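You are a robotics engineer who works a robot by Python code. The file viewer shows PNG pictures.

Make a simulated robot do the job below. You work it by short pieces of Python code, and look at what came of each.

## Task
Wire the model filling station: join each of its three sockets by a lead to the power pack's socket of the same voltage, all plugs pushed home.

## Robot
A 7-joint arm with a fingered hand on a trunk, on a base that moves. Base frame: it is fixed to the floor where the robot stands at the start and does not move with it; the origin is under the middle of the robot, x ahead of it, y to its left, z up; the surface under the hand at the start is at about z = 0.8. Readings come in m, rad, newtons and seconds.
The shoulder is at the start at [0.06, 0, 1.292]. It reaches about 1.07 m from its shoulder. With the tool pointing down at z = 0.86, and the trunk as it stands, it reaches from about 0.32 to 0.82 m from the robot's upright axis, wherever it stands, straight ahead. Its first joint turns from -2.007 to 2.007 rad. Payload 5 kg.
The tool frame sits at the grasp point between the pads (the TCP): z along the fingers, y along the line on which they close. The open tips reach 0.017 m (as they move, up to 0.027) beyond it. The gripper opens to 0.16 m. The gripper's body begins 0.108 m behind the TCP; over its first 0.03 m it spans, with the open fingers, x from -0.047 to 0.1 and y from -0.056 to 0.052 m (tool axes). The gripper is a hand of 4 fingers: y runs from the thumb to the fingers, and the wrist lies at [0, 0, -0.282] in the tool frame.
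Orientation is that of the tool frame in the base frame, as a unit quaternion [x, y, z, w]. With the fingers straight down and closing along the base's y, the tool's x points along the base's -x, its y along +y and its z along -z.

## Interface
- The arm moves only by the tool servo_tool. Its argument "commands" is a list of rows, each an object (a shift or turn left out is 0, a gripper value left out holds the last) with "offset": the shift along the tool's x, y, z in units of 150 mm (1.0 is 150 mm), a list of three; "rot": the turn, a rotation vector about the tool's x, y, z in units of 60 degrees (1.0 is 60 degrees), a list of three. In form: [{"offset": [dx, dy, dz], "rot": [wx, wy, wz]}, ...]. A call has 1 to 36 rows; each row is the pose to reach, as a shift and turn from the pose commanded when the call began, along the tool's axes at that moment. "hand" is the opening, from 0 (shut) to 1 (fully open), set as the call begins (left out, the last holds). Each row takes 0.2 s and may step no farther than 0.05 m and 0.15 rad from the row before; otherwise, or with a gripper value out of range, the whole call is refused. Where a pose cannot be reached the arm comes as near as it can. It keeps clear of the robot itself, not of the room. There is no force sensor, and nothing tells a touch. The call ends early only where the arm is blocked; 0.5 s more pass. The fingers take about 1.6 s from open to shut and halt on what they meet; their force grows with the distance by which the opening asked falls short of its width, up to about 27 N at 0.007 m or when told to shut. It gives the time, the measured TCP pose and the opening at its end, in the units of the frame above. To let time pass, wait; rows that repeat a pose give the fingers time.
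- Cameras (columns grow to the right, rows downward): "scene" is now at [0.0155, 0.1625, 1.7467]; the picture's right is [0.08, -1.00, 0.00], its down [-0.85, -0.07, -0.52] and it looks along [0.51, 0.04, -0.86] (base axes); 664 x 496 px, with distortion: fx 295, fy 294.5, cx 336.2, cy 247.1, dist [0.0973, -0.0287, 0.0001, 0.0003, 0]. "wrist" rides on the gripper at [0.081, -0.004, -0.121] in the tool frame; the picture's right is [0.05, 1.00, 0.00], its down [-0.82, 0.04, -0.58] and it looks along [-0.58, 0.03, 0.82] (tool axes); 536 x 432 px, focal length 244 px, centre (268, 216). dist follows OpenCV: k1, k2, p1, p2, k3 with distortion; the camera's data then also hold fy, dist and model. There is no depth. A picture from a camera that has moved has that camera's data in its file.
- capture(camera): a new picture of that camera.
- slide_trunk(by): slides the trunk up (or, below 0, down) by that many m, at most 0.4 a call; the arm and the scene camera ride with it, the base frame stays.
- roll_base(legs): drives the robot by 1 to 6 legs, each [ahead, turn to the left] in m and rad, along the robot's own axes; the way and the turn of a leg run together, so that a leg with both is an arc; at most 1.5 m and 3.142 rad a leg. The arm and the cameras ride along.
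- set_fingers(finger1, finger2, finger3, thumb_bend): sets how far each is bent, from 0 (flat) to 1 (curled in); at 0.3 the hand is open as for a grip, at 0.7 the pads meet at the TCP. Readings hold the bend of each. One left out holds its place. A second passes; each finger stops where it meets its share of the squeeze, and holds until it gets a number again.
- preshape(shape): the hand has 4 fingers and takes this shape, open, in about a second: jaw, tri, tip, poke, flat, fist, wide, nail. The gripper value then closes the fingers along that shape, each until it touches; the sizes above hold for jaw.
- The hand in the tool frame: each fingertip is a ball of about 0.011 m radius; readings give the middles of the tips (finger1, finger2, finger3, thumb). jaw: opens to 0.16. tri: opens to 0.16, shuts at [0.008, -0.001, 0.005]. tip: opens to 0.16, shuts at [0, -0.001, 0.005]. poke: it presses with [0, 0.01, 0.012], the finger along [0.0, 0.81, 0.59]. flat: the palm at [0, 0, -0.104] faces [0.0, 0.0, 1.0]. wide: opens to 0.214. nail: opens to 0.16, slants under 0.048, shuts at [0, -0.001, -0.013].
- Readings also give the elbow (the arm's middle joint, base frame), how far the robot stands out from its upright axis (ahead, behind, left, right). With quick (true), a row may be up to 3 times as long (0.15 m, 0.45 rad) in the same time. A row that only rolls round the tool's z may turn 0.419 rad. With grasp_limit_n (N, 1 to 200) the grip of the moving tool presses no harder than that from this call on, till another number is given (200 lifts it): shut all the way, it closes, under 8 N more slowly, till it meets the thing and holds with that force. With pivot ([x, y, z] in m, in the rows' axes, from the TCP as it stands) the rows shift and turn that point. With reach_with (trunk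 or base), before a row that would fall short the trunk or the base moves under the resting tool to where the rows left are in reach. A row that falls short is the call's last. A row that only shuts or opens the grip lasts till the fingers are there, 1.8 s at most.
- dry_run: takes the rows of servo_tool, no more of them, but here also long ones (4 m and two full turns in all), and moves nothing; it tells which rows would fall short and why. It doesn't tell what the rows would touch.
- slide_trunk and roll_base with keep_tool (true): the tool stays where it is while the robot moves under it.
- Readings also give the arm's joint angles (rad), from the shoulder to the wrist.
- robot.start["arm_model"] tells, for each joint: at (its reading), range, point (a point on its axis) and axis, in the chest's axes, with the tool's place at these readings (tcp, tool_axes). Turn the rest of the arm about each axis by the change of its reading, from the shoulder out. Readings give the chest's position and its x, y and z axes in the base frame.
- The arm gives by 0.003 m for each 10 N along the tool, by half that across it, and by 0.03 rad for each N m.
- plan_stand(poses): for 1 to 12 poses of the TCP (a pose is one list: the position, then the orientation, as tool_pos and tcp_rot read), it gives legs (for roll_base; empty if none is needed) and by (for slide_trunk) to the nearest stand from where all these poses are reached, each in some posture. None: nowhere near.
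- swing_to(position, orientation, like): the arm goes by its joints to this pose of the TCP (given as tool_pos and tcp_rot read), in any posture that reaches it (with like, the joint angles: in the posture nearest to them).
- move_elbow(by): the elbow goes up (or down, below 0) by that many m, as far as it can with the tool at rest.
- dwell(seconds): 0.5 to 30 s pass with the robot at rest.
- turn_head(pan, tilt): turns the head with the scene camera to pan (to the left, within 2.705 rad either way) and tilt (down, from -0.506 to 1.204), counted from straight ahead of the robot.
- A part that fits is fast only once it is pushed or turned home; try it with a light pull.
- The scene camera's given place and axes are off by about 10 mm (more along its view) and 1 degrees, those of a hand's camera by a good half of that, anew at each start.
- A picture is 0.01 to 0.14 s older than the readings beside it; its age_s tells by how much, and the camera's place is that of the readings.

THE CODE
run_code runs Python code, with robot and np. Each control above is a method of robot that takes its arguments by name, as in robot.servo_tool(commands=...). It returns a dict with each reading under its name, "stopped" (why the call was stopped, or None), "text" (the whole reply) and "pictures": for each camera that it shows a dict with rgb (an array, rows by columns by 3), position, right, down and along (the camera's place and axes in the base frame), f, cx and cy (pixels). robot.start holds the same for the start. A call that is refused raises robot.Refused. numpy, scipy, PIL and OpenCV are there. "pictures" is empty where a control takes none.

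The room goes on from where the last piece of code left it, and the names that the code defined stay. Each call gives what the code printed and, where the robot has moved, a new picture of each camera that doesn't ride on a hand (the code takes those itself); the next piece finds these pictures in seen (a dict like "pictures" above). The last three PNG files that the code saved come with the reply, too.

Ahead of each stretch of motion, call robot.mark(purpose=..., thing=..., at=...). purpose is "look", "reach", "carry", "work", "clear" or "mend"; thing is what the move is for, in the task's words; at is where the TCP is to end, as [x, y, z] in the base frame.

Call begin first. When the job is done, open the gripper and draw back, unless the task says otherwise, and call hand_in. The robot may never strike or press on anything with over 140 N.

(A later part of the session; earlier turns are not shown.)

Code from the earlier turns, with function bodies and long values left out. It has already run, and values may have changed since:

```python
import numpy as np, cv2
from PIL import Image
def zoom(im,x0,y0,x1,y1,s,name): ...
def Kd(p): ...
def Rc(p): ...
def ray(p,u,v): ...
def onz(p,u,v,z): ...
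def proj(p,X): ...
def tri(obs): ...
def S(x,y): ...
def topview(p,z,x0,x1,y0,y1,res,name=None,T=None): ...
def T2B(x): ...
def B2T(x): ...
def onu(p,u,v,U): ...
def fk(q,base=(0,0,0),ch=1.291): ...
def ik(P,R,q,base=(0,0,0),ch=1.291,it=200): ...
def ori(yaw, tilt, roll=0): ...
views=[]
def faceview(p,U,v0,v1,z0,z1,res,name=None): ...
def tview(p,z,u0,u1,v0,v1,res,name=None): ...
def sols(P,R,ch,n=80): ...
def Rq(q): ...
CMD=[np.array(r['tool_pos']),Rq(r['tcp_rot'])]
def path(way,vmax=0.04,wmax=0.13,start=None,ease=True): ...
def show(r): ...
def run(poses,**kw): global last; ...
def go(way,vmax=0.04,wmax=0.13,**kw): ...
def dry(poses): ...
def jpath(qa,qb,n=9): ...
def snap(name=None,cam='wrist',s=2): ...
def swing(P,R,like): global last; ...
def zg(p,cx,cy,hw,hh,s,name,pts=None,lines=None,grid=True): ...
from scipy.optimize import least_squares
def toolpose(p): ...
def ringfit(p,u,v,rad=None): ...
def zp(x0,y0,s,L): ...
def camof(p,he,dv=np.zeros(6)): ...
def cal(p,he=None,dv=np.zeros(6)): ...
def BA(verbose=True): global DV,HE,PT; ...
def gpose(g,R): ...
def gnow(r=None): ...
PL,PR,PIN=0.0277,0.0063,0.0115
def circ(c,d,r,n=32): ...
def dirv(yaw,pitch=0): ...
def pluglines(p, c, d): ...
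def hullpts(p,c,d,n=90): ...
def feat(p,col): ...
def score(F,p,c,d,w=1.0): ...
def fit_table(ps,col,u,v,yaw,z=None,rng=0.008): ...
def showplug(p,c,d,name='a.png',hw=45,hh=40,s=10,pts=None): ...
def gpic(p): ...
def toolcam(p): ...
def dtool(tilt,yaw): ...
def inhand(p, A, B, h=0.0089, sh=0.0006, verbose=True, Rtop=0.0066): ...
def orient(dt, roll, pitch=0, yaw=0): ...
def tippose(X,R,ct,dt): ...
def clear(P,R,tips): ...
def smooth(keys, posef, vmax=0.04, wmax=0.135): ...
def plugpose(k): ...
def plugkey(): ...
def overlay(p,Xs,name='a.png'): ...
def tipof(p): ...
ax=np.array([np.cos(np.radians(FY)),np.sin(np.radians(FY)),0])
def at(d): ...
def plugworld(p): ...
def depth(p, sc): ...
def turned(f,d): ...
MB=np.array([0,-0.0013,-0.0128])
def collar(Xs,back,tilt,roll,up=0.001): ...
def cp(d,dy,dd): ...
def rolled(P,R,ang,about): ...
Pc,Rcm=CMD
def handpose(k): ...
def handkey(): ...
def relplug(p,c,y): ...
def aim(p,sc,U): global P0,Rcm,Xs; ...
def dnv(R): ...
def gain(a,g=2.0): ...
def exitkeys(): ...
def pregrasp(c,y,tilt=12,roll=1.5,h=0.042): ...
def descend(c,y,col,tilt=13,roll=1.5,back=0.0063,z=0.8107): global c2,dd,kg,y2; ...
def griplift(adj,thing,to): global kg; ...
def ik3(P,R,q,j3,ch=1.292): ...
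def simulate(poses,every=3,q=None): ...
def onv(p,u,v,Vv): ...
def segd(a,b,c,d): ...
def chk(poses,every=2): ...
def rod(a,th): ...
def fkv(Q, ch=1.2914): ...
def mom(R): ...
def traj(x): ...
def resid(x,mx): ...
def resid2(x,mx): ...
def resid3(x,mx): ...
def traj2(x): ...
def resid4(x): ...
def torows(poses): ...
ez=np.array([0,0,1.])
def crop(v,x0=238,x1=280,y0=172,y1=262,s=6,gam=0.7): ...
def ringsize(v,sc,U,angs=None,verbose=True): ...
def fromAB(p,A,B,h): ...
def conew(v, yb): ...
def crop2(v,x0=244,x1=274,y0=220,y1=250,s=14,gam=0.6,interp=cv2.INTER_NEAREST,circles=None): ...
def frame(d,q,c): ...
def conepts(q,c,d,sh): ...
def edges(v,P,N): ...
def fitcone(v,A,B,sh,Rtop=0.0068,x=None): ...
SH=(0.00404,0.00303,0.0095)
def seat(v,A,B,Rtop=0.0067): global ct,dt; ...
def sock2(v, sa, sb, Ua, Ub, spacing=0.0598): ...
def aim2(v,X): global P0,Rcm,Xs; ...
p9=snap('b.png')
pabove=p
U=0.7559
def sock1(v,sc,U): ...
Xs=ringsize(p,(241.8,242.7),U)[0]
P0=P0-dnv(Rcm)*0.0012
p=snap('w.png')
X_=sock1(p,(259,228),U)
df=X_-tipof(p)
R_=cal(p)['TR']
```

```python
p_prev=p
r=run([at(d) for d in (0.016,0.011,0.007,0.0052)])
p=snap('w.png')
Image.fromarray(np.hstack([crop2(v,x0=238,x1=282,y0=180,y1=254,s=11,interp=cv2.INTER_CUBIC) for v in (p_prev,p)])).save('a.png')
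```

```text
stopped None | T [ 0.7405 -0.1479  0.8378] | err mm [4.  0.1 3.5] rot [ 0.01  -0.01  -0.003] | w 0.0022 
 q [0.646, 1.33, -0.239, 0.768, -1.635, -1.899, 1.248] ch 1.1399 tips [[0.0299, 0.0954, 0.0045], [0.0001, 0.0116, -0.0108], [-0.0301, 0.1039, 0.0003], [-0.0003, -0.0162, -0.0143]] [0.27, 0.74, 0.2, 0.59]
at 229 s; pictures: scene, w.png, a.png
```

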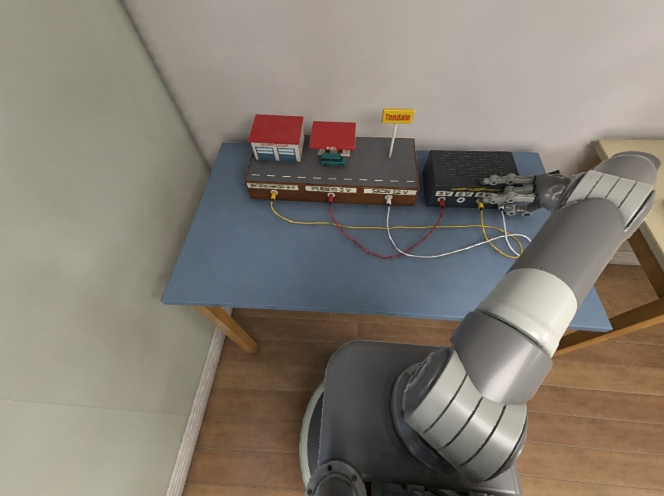

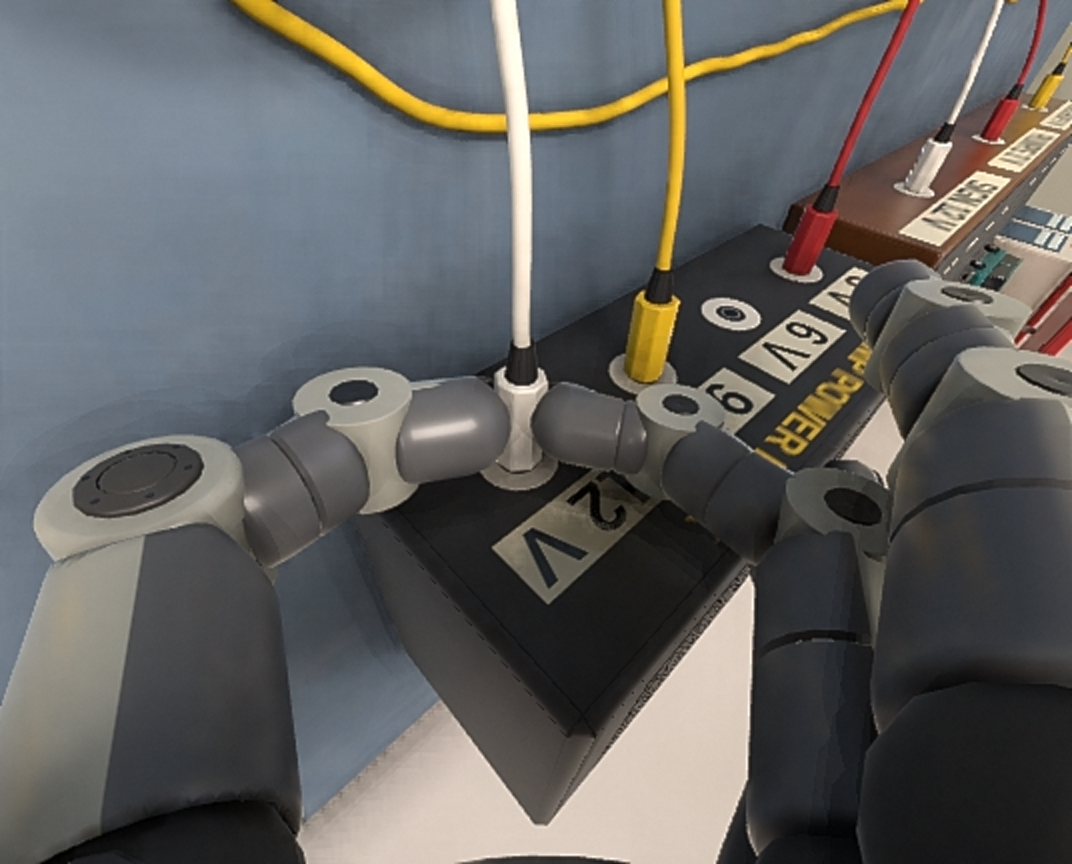

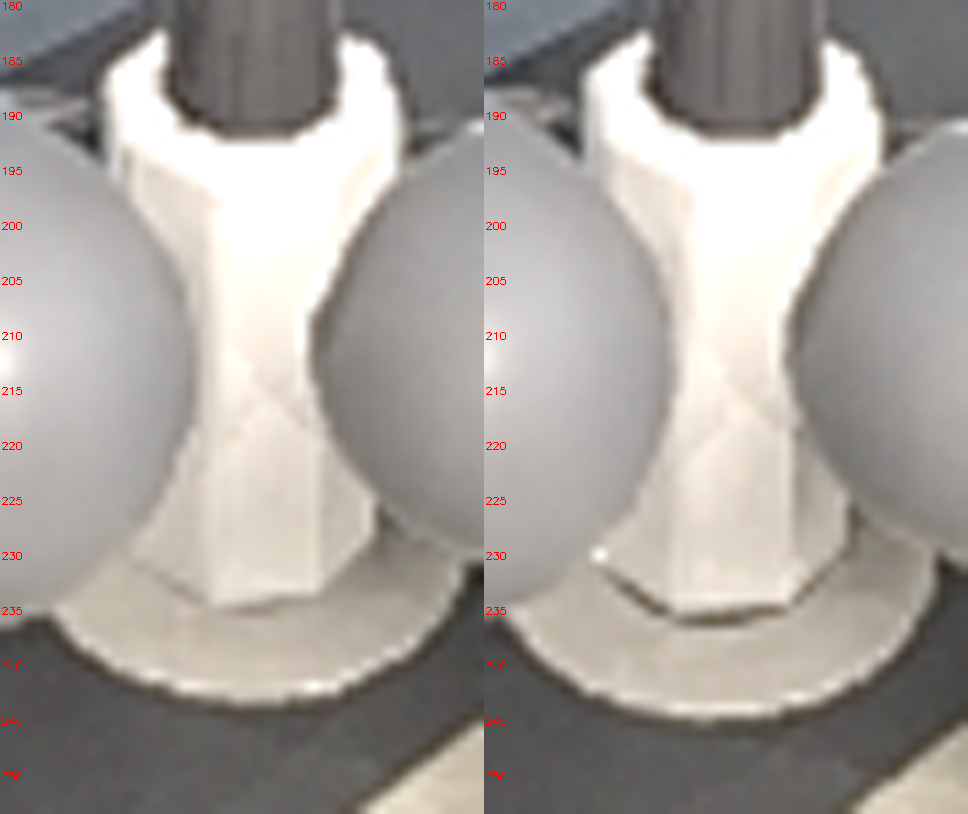

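```python
p_pull=p
r=run([at(d) for d in (0.010,0.015,0.020,0.023)])
p=snap('w.png')
Image.fromarray(np.hstack([crop2(v,x0=238,x1=282,y0=180,y1=254,s=11,gam=0.9,interp=cv2.INTER_CUBIC) for v in (p_prev,p_pull,p)])).save('a.png')
```

```text
stopped None | T [ 0.7432 -0.149   0.8385] | err mm [-11.1  -0.8   4.2] rot [ 0.009 -0.004  0.01 ] | w 0.0024 
 q [0.651, 1.37, -0.227, 0.686, -1.635, -1.936, 1.302] ch 1.1402 tips [[0.0299, 0.0954, 0.0045], [0.0001, 0.0116, -0.0108], [-0.03, 0.1038, 0.0002], [-0.0003, -0.0162, -0.0143]] [0.27, 0.74, 0.2, 0.87]
at 230 s; pictures: scene, w.png, a.png
```

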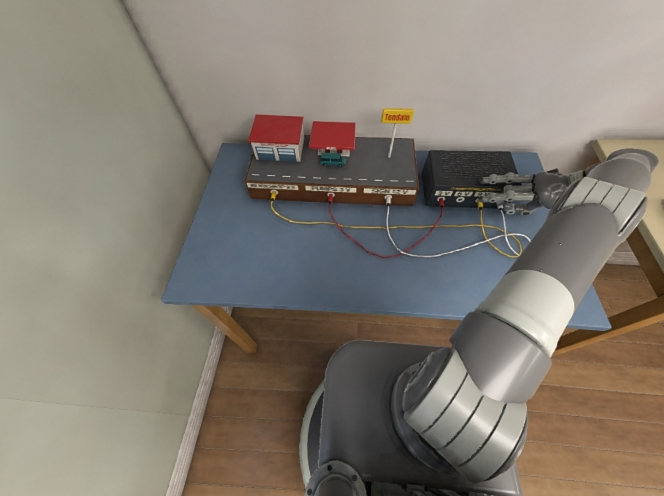

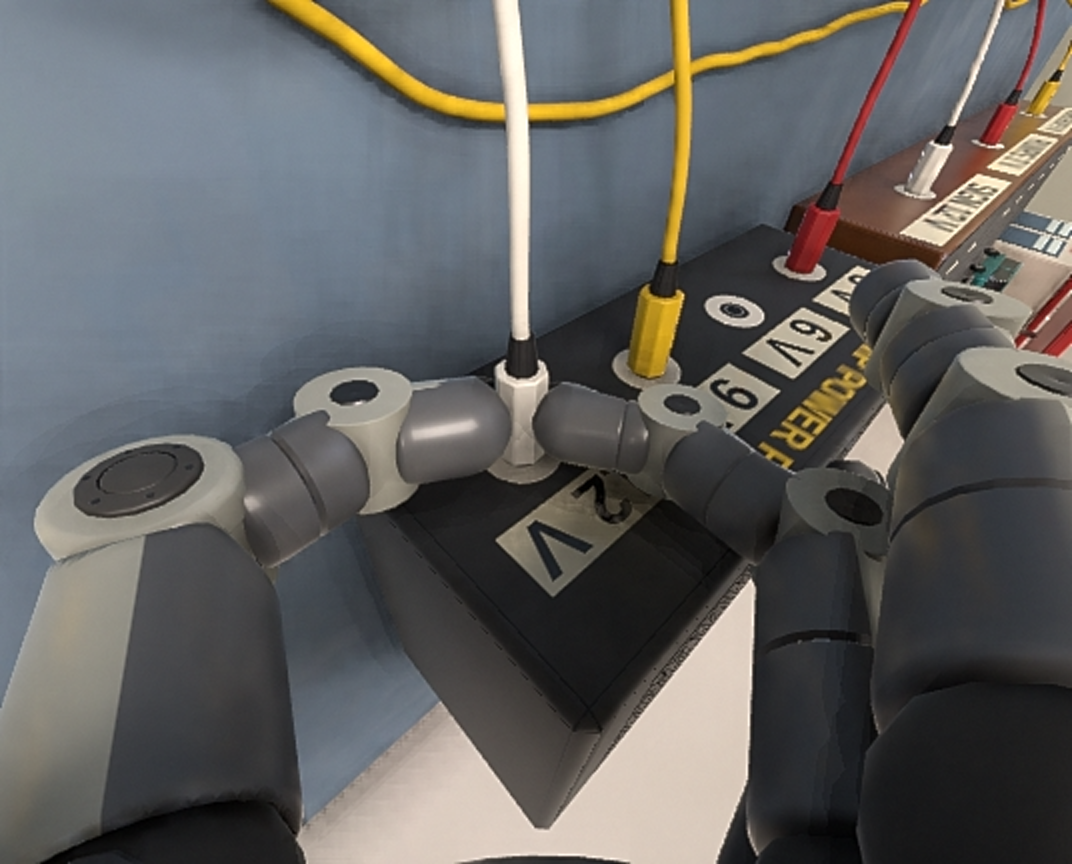

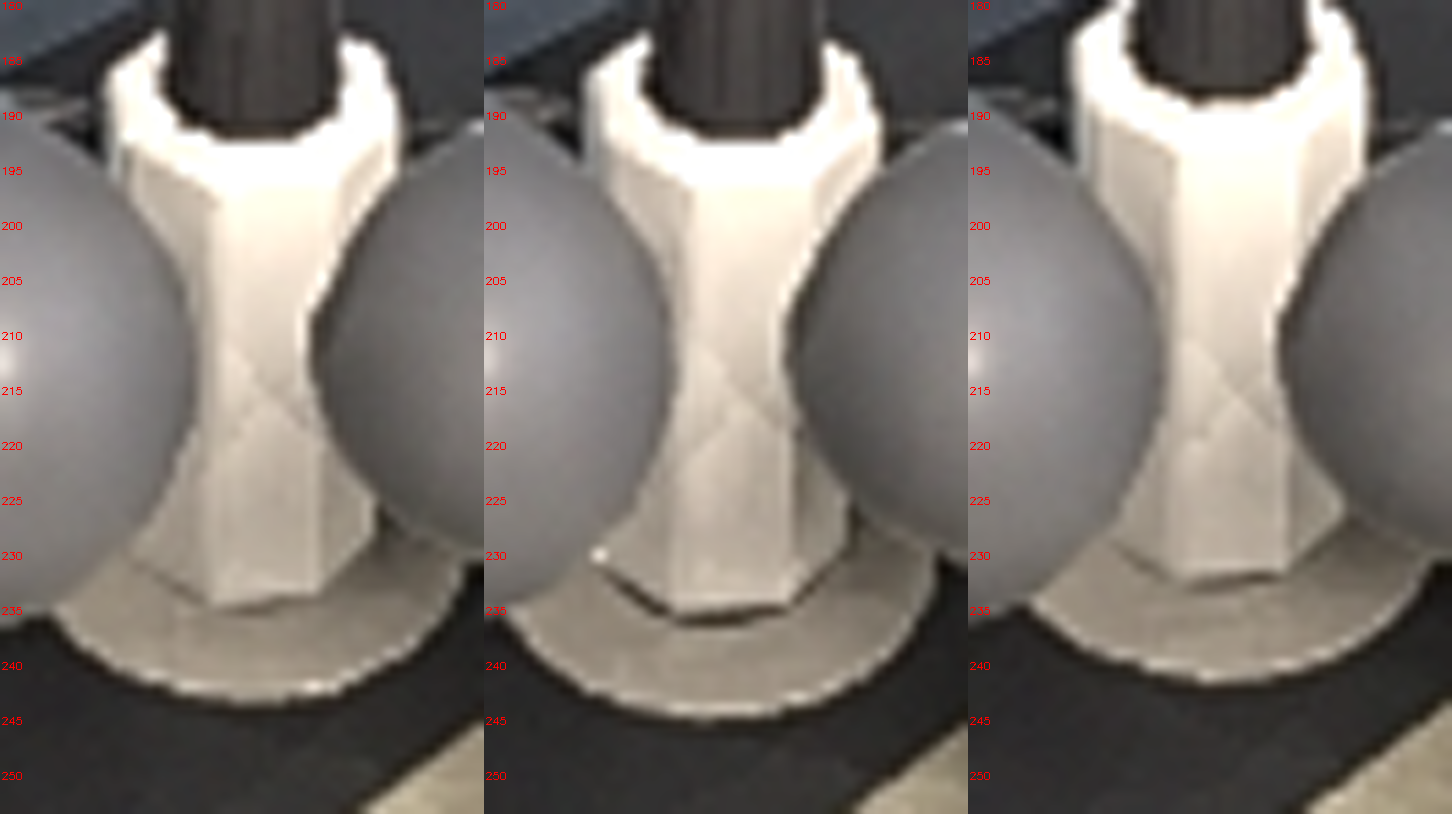

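```python
def ringc(v,sc,U):
    # ring's middle with its radius held at the known value
    C,R_,D=ringsize(v,sc,U,verbose=False);return C,R_
def flushlines(v,C,gap=0.0):
    q=cal(v);d=T2B(ax);c=T2B(C)-d*(PL/2+gap)
    return [proj(q,circ(T2B(C),d,0.01205))]+pluglines(q,c,d)[:3]
ims=[]
for v,items in ((pabove,(((204,137.7),0.7565,9,26),((278.2,111.7),0.7578,9,26))),(p,(((323,184),0.7565,6,39),((399.5,133),0.7578,6,39)))):
    for sc,U_,s_,hh in items:
        C,R_=ringc(v,sc,U_);m=proj(cal(v),T2B(C-ax*0.015))[0];print(C.round(4),round(R_,2),proj(cal(v),T2B(C))[0].round(1))
        s_=int(round(840/(2*hh)));im=zg(v,m[0],m[1],int(hh*0.62),hh,s_,None,lines=flushlines(v,C));ims.append(cv2.resize(im,(int(im.shape[1]*840/im.shape[0]),840)))
Image.fromarray(np.hstack(ims)).save('a.png')
```

```text
[ 0.7565 -0.0938  0.8401] 12.33 [204.  137.5]
[0.7578 0.0276 0.8388] 12.3 [278.3 111.6]
[ 0.7565 -0.0972  0.8408] 11.97 [322.8 183.7]
[0.7578 0.0225 0.8401] 12.09 [399.1 133.4]
at 230 s; pictures: none, as the robot has not moved
```

```python
print([i.shape for i in ims])
Image.fromarray(np.hstack(ims[:2])).save('c.png');Image.fromarray(np.hstack(ims[2:])).save('d.png')
```

```text
[(840, 516, 3), (840, 516, 3), (840, 516, 3), (840, 516, 3)]
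at 230 s; pictures: c.png, d.png
```

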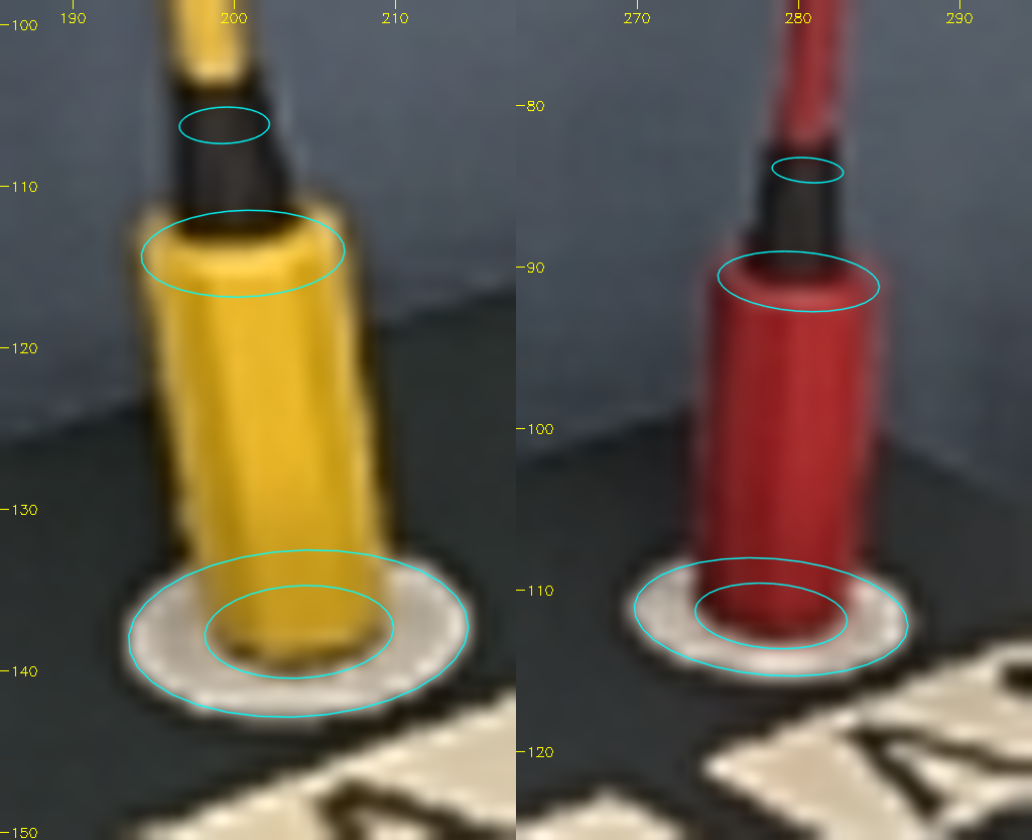

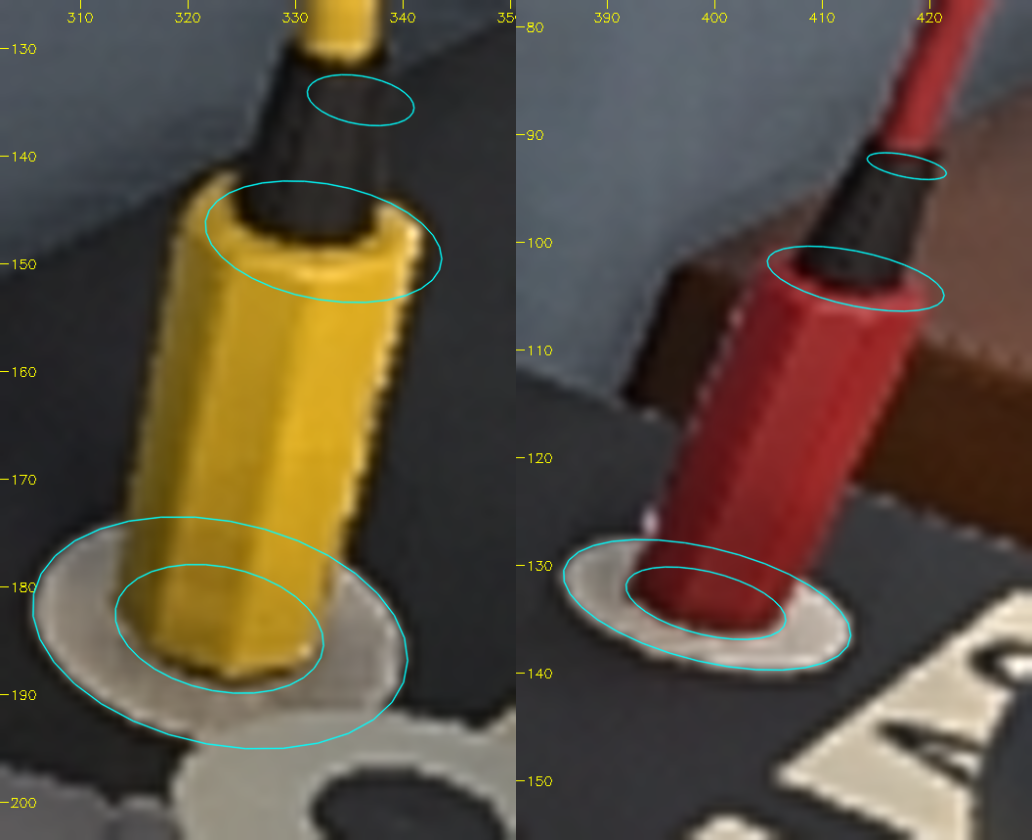

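```python
Xs=np.array([0.7564,-0.1540,0.8405])
Pc,Rc_=collar(Xs,0.0445,22,38,up=0.0)
clear(*collar(Xs,0.035,22,38,up=0.0),[[0.03,0.12,-0.012],0,[-0.03,0.12,-0.012]])
robot.mark(purpose='work',thing="white plug in the 12 V socket: press it home by its shoulder",at=collar(Xs,0.035,22,38,up=0.0)[0].tolist())
r=run([at(0.016),at(0.012),at(0.012)],hand=0.02/0.16)
mid=(CMD[0]-T2B(ax)*0.012+[0,0,0.002],CMD[1])
r=run(path([mid,(Pc,Rc_)],vmax=0.008,wmax=0.06))
p=snap('w.png');zg(p,259,232,45,50,9,'a.png');print(gnow())
```

```text
f3 [ 0.7504 -0.0648  0.9235]
  f1 [ 0.695  -0.0504  0.9057]
  palm [ 0.7282 -0.262   0.8903]
  thk [ 0.7202 -0.1909  0.814 ]
  thk2 [ 0.7085 -0.2323  0.8168]
  cam [ 0.5937 -0.1966  0.8668]
stopped None | T [ 0.7436 -0.147   0.8354] | err mm [0.3 1.1 1.1] rot [ 0.001  0.    -0.002] | w 0.0204 
 q [0.639, 1.342, -0.244, 0.745, -1.637, -1.899, 1.264] ch 1.14 tips [[0.0299, 0.1109, -0.0039], [0.0003, 0.0222, -0.0113], [-0.0297, 0.1162, -0.008], [0.0003, -0.025, -0.0145]] [0.13, 0.7, 0.1, 0.54]
stopped None | T [ 0.7175 -0.1445  0.8337] | err mm [0.7 0.7 1.8] rot [0.003 0.004 0.001] | w 0.0203 
 q [0.571, 1.115, -0.346, 1.265, -1.574, -1.543, 0.775] ch 1.14 tips [[0.0294, 0.1238, -0.0153], [-0.0004, 0.021, -0.0106], [-0.0302, 0.1225, -0.012], [0.0, -0.0229, -0.0144]] [0.02, 0.7, 0.03, 0.56]
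[ 0.7126 -0.1528  0.8422]
at 233 s; pictures: scene, w.png, a.png
```

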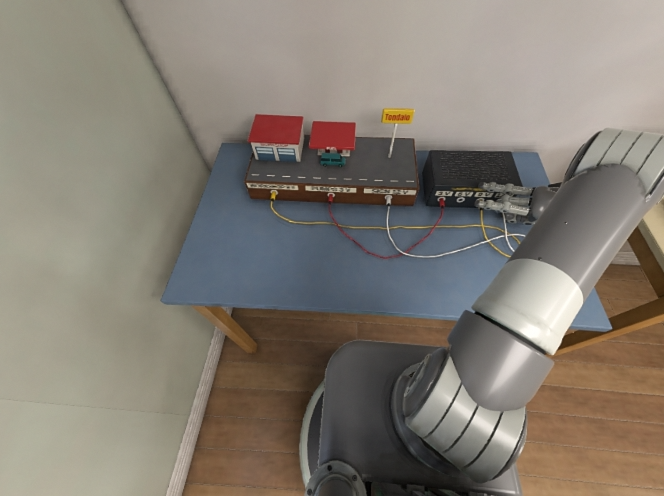

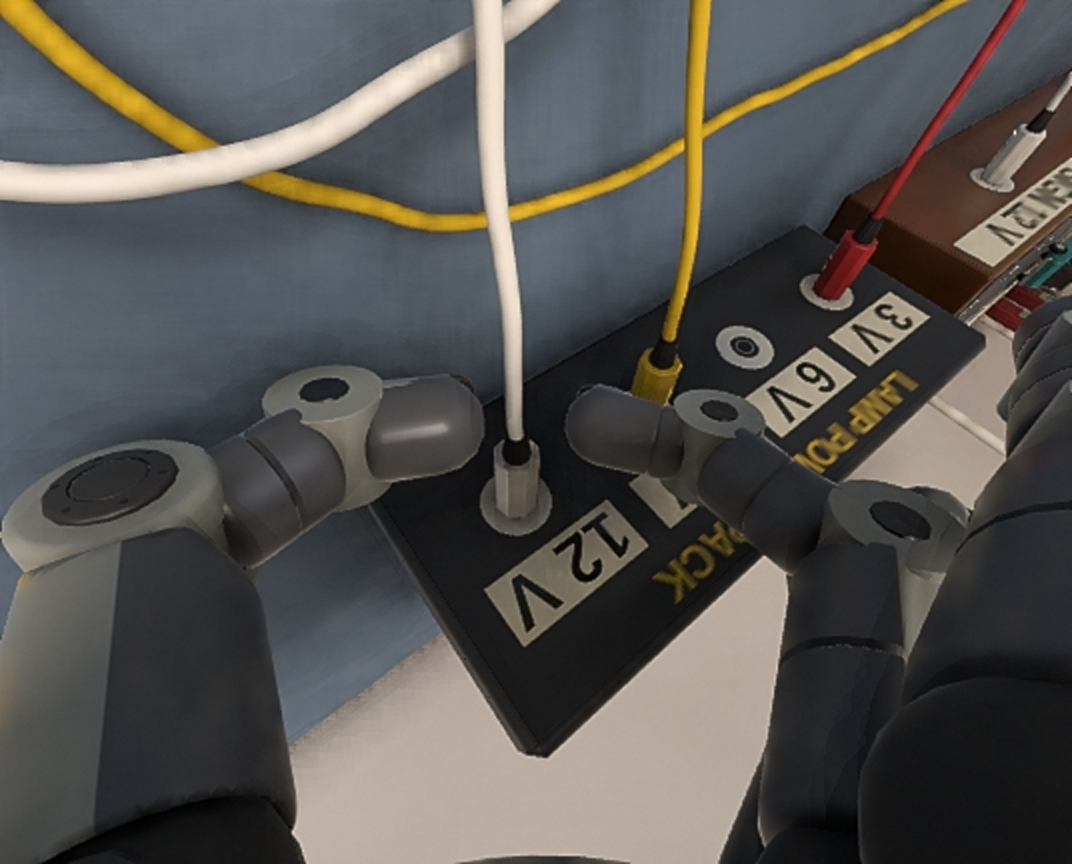

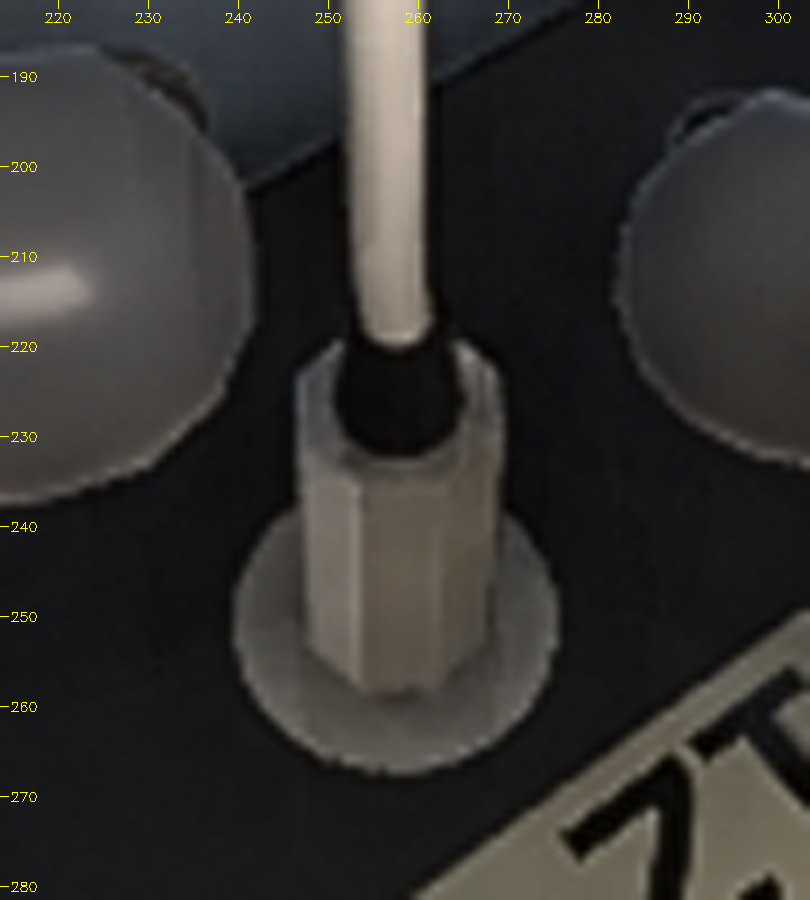

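```python
pc0=p
X_=sock1(p,(257.6,251.3),U);q=cal(p);M=B2T(q['TP']+q['TR']@MB);df=X_-M;R_=q['TR']
print('along %.1f up %.1f side %.1f'%(df@ax*1000,-T2B(df)@dnv(R_)*1000,T2B(df)@R_[:,1]*1000))
lat=df-ax*(df@ax);Rcm=CMD[1];P0=CMD[0]+T2B(lat)+dnv(Rcm)*0.0003;d0=df@ax
r=run([at(0.0)]*4,hand=0.004/0.16)
p=snap('w.png');a=zg(p,259,232,45,50,7,None)
r=run([at(d) for d in np.array([0.004,0.008,0.012,0.016])+(d0-0.0445)])
p=snap('w.png');b=zg(p,259,232,45,50,7,None);Image.fromarray(np.hstack([a,b])).save('a.png');print(gnow())
```

```text
47 centre [ 0.7559 -0.1551  0.8418] px [257.53 250.16] R 12.087 rms 0.12 cam-face 0.1505
scale 0.9973
along 44.6 up -0.2 side 0.2
stopped None | T [ 0.7173 -0.1446  0.8334] | err mm [0.5 0.3 1.8] rot [0.005 0.005 0.004] | w 0.0042 
 q [0.571, 1.117, -0.346, 1.262, -1.574, -1.545, 0.777] ch 1.14 tips [[0.0301, 0.1242, -0.0142], [0.0003, 0.013, -0.0122], [-0.0303, 0.1242, -0.0148], [0.0, -0.0148, -0.0148]] [0.02, 0.73, 0.02, 0.85]
stopped None | T [ 0.7296 -0.1465  0.8309] | err mm [-3.3 -1.5 -0.7] rot [0.003 0.004 0.001] | w 0.005 
 q [0.569, 1.14, -0.339, 1.215, -1.573, -1.548, 0.805] ch 1.1402 tips [[0.0303, 0.123, -0.0129], [0.0004, 0.0144, -0.0123], [-0.0303, 0.1242, -0.0148], [0.0, -0.0148, -0.0148]] [0.02, 0.73, 0.02, 0.6]
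[ 0.7248 -0.1548  0.8394]
at 236 s; pictures: scene, w.png, a.png
```

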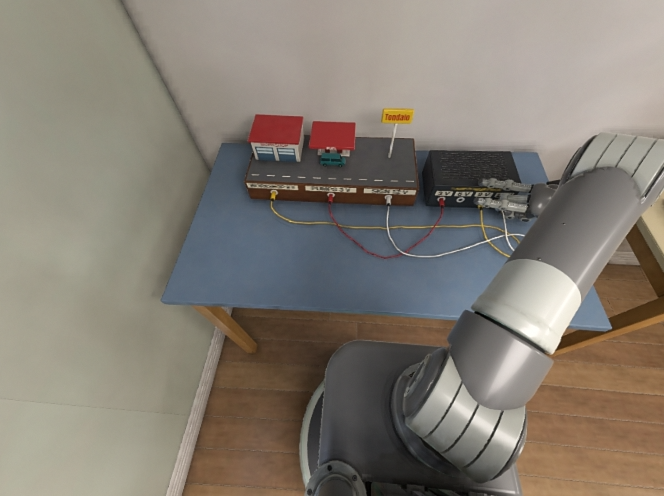

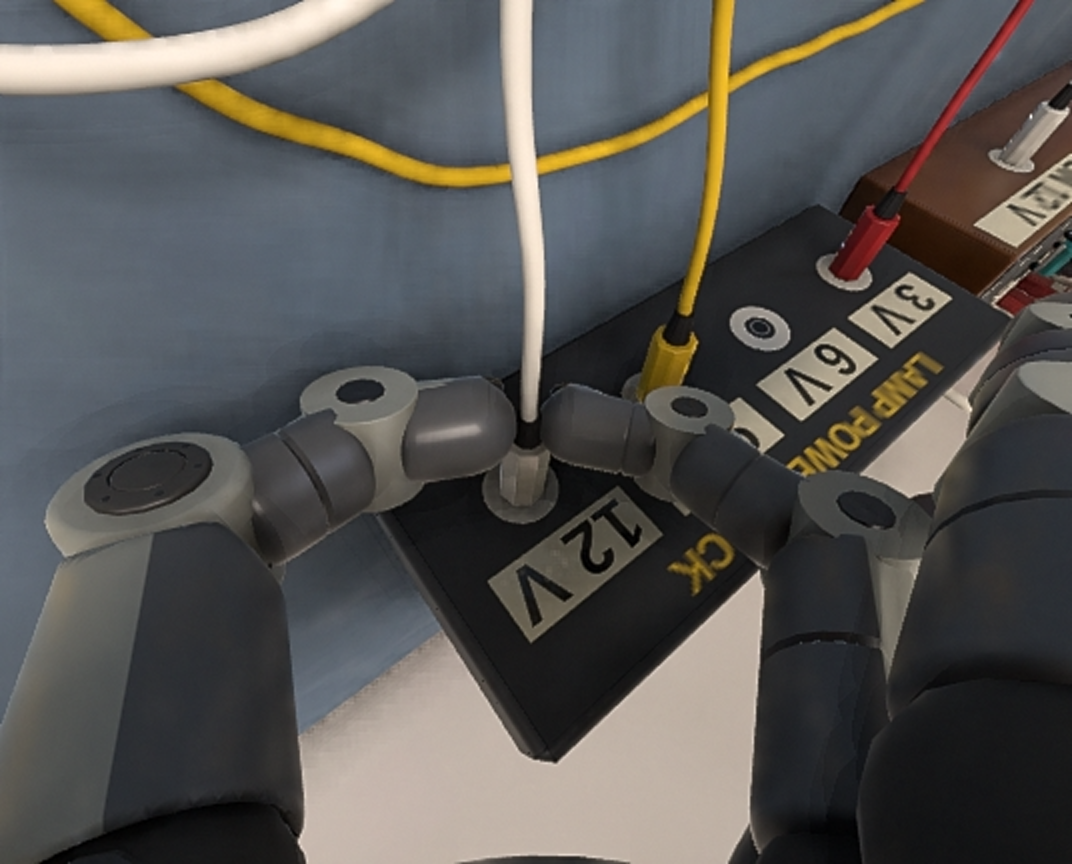

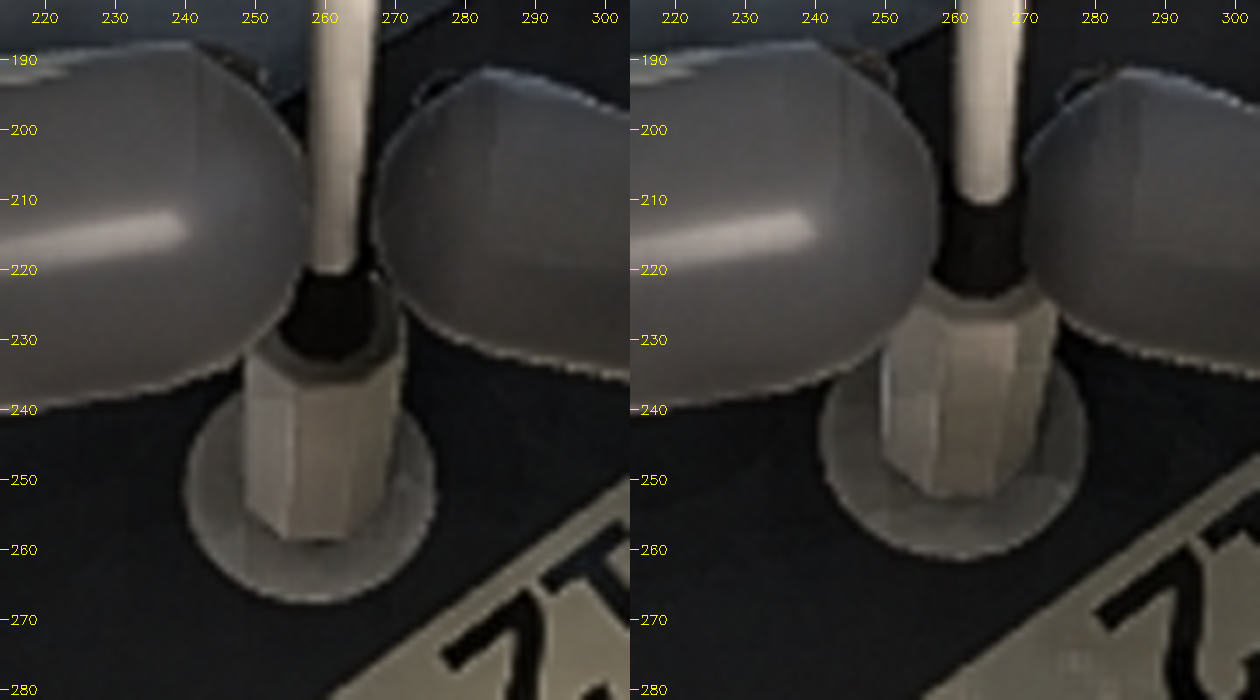

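```python
pc1=p;off=d0-0.0445
r=run([at(d+off) for d in (0.019,0.022,0.025,0.027)])
p=snap('w.png');print(gnow())
Image.fromarray(np.hstack([crop2(v,x0=236,x1=286,y0=200,y1=274,s=11,gam=0.7,interp=cv2.INTER_CUBIC) for v in (pc0,pc1,p)])).save('a.png')
```

```text
stopped None | T [ 0.7413 -0.1455  0.832 ] | err mm [-2.6 -0.4  0.4] rot [ 0.004  0.    -0.   ] | w 0.0065 
 q [0.567, 1.159, -0.332, 1.168, -1.573, -1.553, 0.838] ch 1.1402 tips [[0.0303, 0.123, -0.0129], [-0.0003, 0.0148, -0.0096], [-0.0303, 0.1242, -0.0148], [0.0001, -0.0174, -0.0131]] [0.02, 0.72, 0.02, 0.59]
[ 0.7364 -0.1538  0.8405]
at 238 s; pictures: scene, w.png, a.png
```

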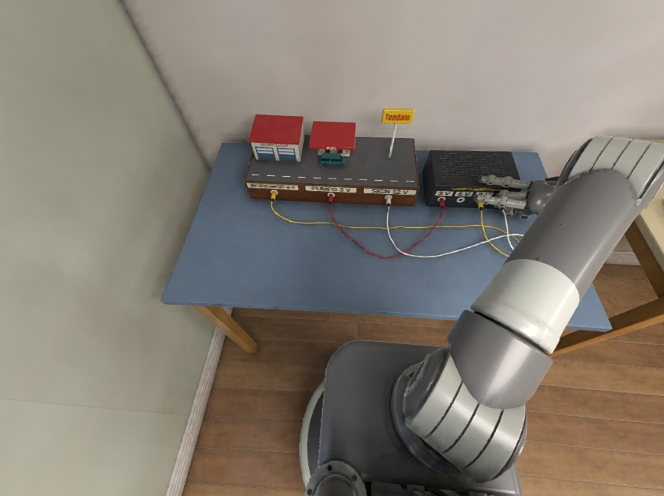

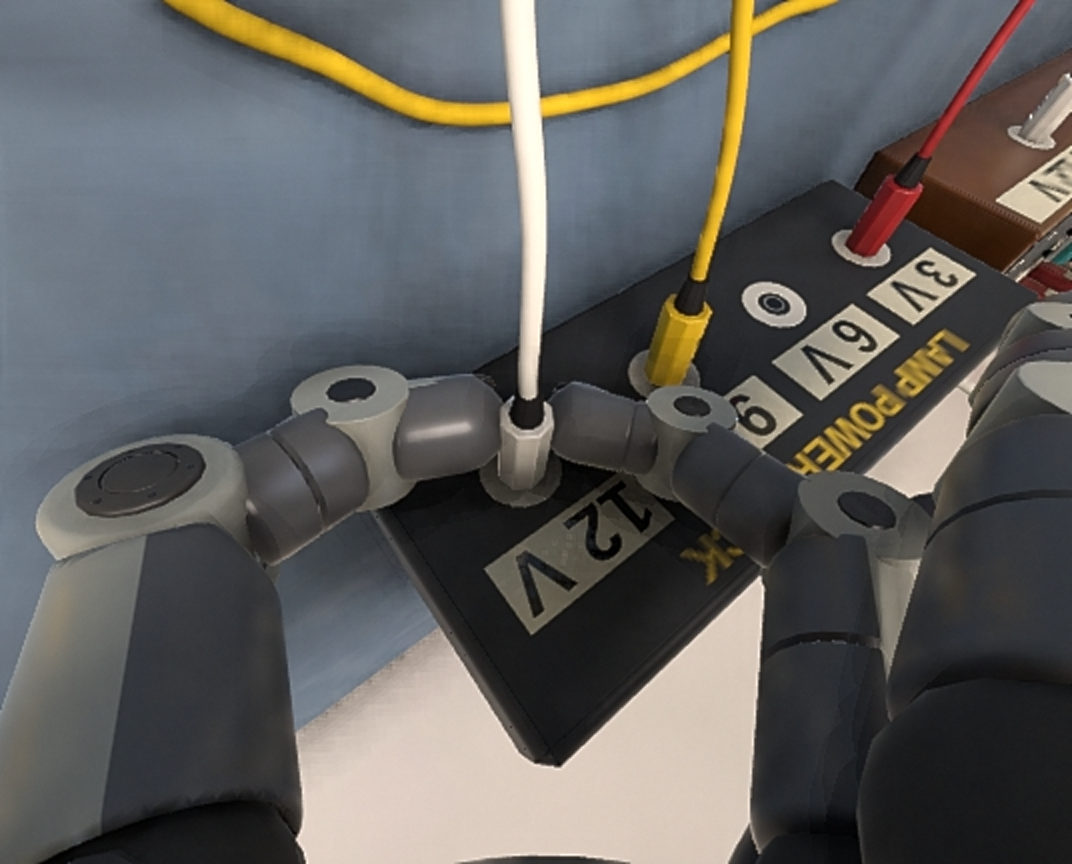

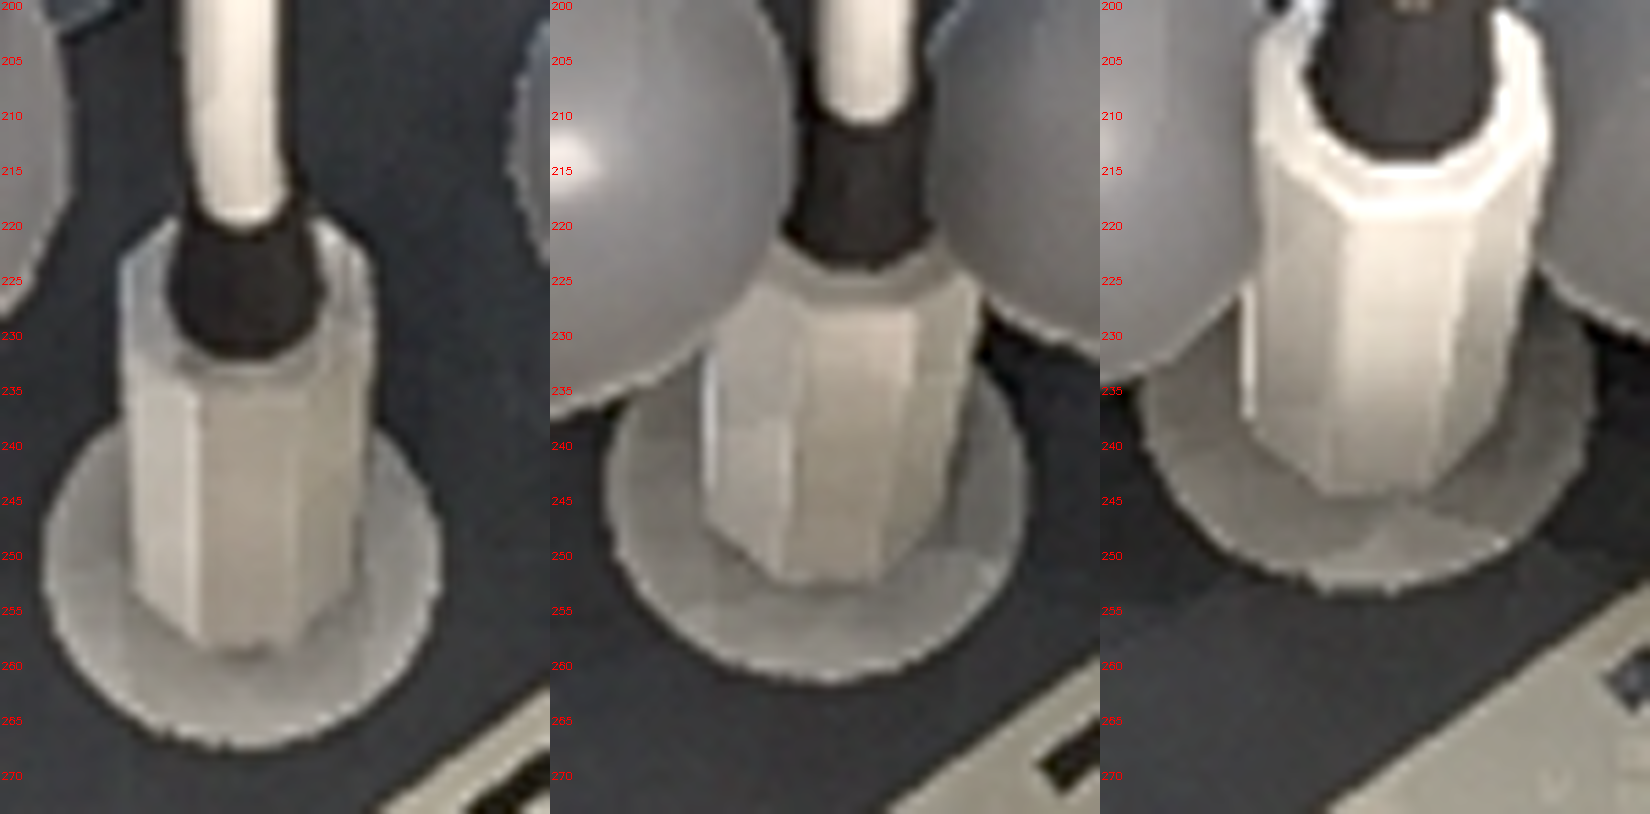

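```python
wv=[v for v in views if v['cam']=='wrist' and 'P' in v and 'tips' in v];idx={id(v):i for i,v in enumerate(wv)}
print(len(wv),idx[id(pabove)],idx[id(pc0)],idx[id(p9)])
ey=np.array([-ax[1],ax[0],0])
def protrusion(items,x0=(0,0,0),show_=None):
    # items: (picture, px of the ring's middle, U); the rear face's middle relative to the ring's middle
    Cs=[ringsize(v,sc,U_,verbose=False)[0] for v,sc,U_ in items];qs_=[cal(v) for v,_,_ in items]
    def model(x,k):
        b=Cs[k]-ax*(PL+x[0]/1000)+ey*x[1]/1000+ez*x[2]/1000;d=Cs[k]-b;d/=np.linalg.norm(d)
        P,N=conepts(qs_[k],T2B(b+d*PL/2),T2B(d),SH);return P[:24],N[:24]
    x=np.array(x0,float)
    for it in range(6):
        Es=[]
        for k,(v,_,_) in enumerate(items):
            P,N=model(x,k);vv=dict(v);vv['rgb']=np.repeat(v['rgb'].max(2,keepdims=True),3,2);E,w=edges(vv,P,N);Es.append((E,N,w))
        f=lambda z:np.concatenate([((model(z,k)[0]-E)*N).sum(1)*w for k,(E,N,w) in enumerate(Es)])
        s=least_squares(f,x,loss='soft_l1',f_scale=0.25);x=s.x
    print('gap %.2f left %.2f up %.2f'%tuple(x),'rms %.2f'%np.std(s.fun),'sd',(np.sqrt(np.diag(np.linalg.inv(s.jac.T@s.jac)))*0.3).round(2))
    if show_:
        ims=[]
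        for k,(v,_,_) in enumerate(items):
            P,N=model(x,k);m=P.mean(0);ims.append(zg(v,m[0],m[1]+8,16,24,12,None,pts=Es[k][0][::2],lines=[P]))
        Image.fromarray(np.hstack(ims)).save(show_)
    return x
protrusion([(pabove,(204,137.5),0.7565),(p_prev,(322,186),0.7565),(p_pull,(320.5,186),0.7565),(p,(332,187),0.7565)],(1,-1,-1),'c.png')
protrusion([(pabove,(278.3,111.6),0.7578),(p_prev,(398.5,135.5),0.7578),(p_pull,(398,134.5),0.7578),(p,(430,123.5),0.7578)],(0,0,-1),'d.png');
```

```text
103 91 99 86
gap 0.33 left 1.03 up -2.06 rms 0.29 sd [0.2  0.23 0.13]
gap 0.16 left 0.15 up -0.51 rms 0.34 sd [0.23 0.47 0.14]
at 238 s; pictures: c.png, d.png
```

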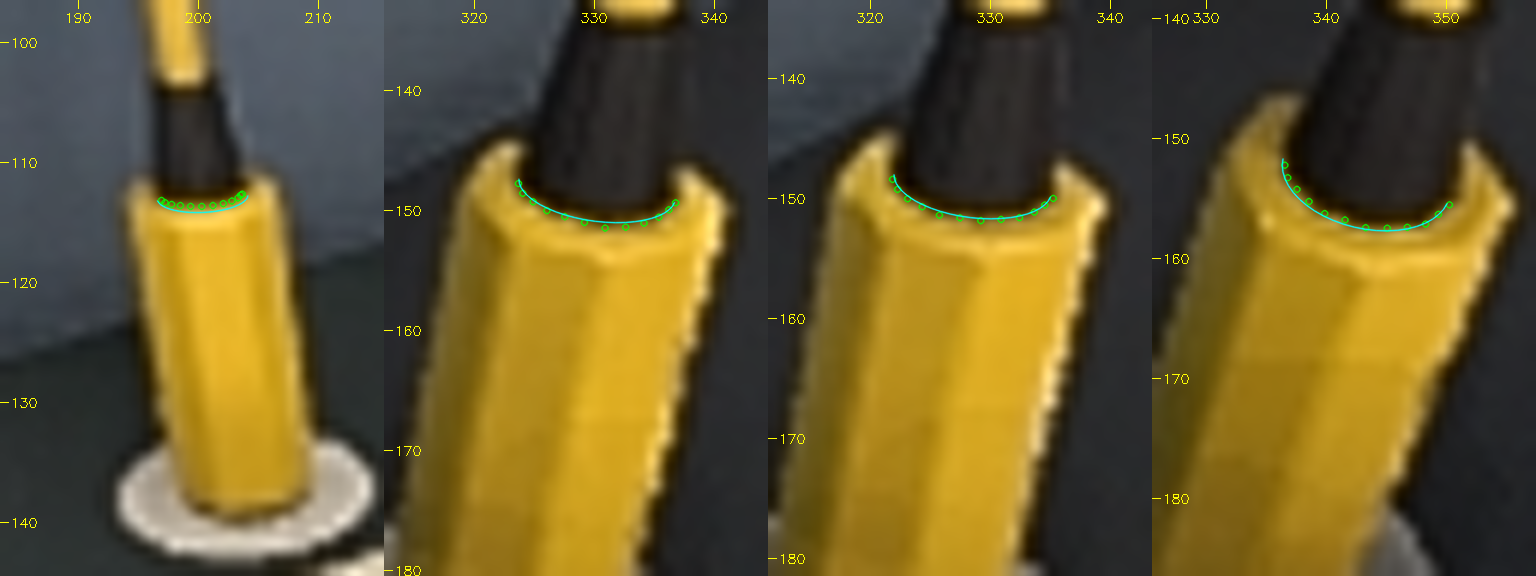

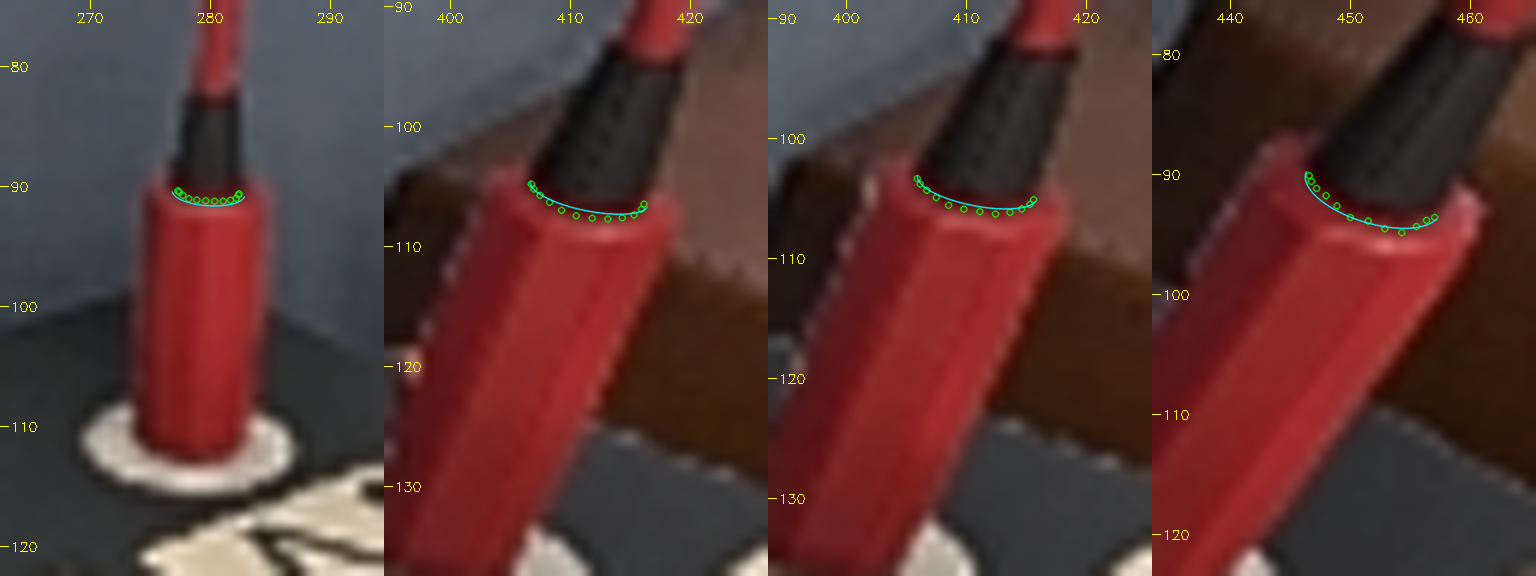

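```python
pc2=p
k0=handkey();up_=-B2T(dnv(CMD[1]))
keys=[k0,np.r_[k0[:3]+up_*0.014-ax*0.008,k0[3:]],np.r_[k0[:3]+up_*0.04-ax*0.03+[0,0,0.015],k0[3],k0[4]-2,k0[5]],[0.69,-0.17,0.95,0,15,37],[0.665,-0.14,1.03,2,11,36]]
psX=smooth(keys,handpose,vmax=0.03,wmax=0.1);print(len(psX));simulate(psX,2)
robot.mark(purpose='clear',thing='white plug in the 12 V socket',at=psX[-1][0].tolist())
r=run([at(0.024+off)]*2+psX[:5],hand=0.026/0.16)
pe1=snap('b.png')
r=run(psX[5:],hand=0.7)
pe=snap('w.png');ps=snap('s.png','scene',2)
```

```text
9
0 [ 0.58  1.14 -0.34  1.17 -1.58 -1.57  0.84] [ 0.736 -0.153  0.842] f3 [ 0.761 -0.073  0.933] el [ 0.44 -0.05  1.42] 
2 [ 0.6   1.07 -0.35  1.18 -1.62 -1.67  0.92] [ 0.71  -0.169  0.885] f3 [ 0.735 -0.088  0.976] el [ 0.42 -0.05  1.44] 
4 [ 0.59  0.98 -0.36  1.19 -1.67 -1.77  1.02] [ 0.695 -0.162  0.937] f3 [ 0.72  -0.078  1.025] el [ 0.42 -0.03  1.48] 
6 [ 0.56  0.88 -0.37  1.22 -1.71 -1.85  1.1 ] [ 0.678 -0.148  0.987] f3 [ 0.704 -0.061  1.072] el [ 0.4  -0.02  1.51] 
8 [ 0.54  0.81 -0.37  1.26 -1.74 -1.9   1.14] [ 0.667 -0.131  1.021] f3 [ 0.691 -0.044  1.105] el [ 0.39 -0.    1.53] 
stopped None | T [ 0.6937 -0.1637  0.9374] | err mm [-0.9 -1.4  0.6] rot [-0.004  0.002 -0.001] | w 0.0247 
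 q [0.585, 0.977, -0.365, 1.194, -1.674, -1.768, 1.021] ch 1.1402 tips [[0.03, 0.1239, -0.0149], [0.0001, 0.0239, -0.0114], [-0.0303, 0.1242, -0.0148], [-0.0001, -0.0267, -0.0138]] [0.02, 0.69, 0.02, 0.54]
stopped None | T [ 0.6681 -0.1294  1.0232] | err mm [1.  2.1 2.6] rot [-0.005 -0.001 -0.003] | w 0.1096 
 q [0.531, 0.805, -0.375, 1.265, -1.738, -1.897, 1.147] ch 1.1402 tips [[0.03, 0.1239, -0.0149], [-0.0001, 0.0664, 0.006], [-0.0303, 0.1242, -0.0148], [-0.0001, -0.0679, 0.004]] [0.02, 0.42, 0.02, 0.43]
at 241 s; pictures: scene, b.png, w.png, s.png
```

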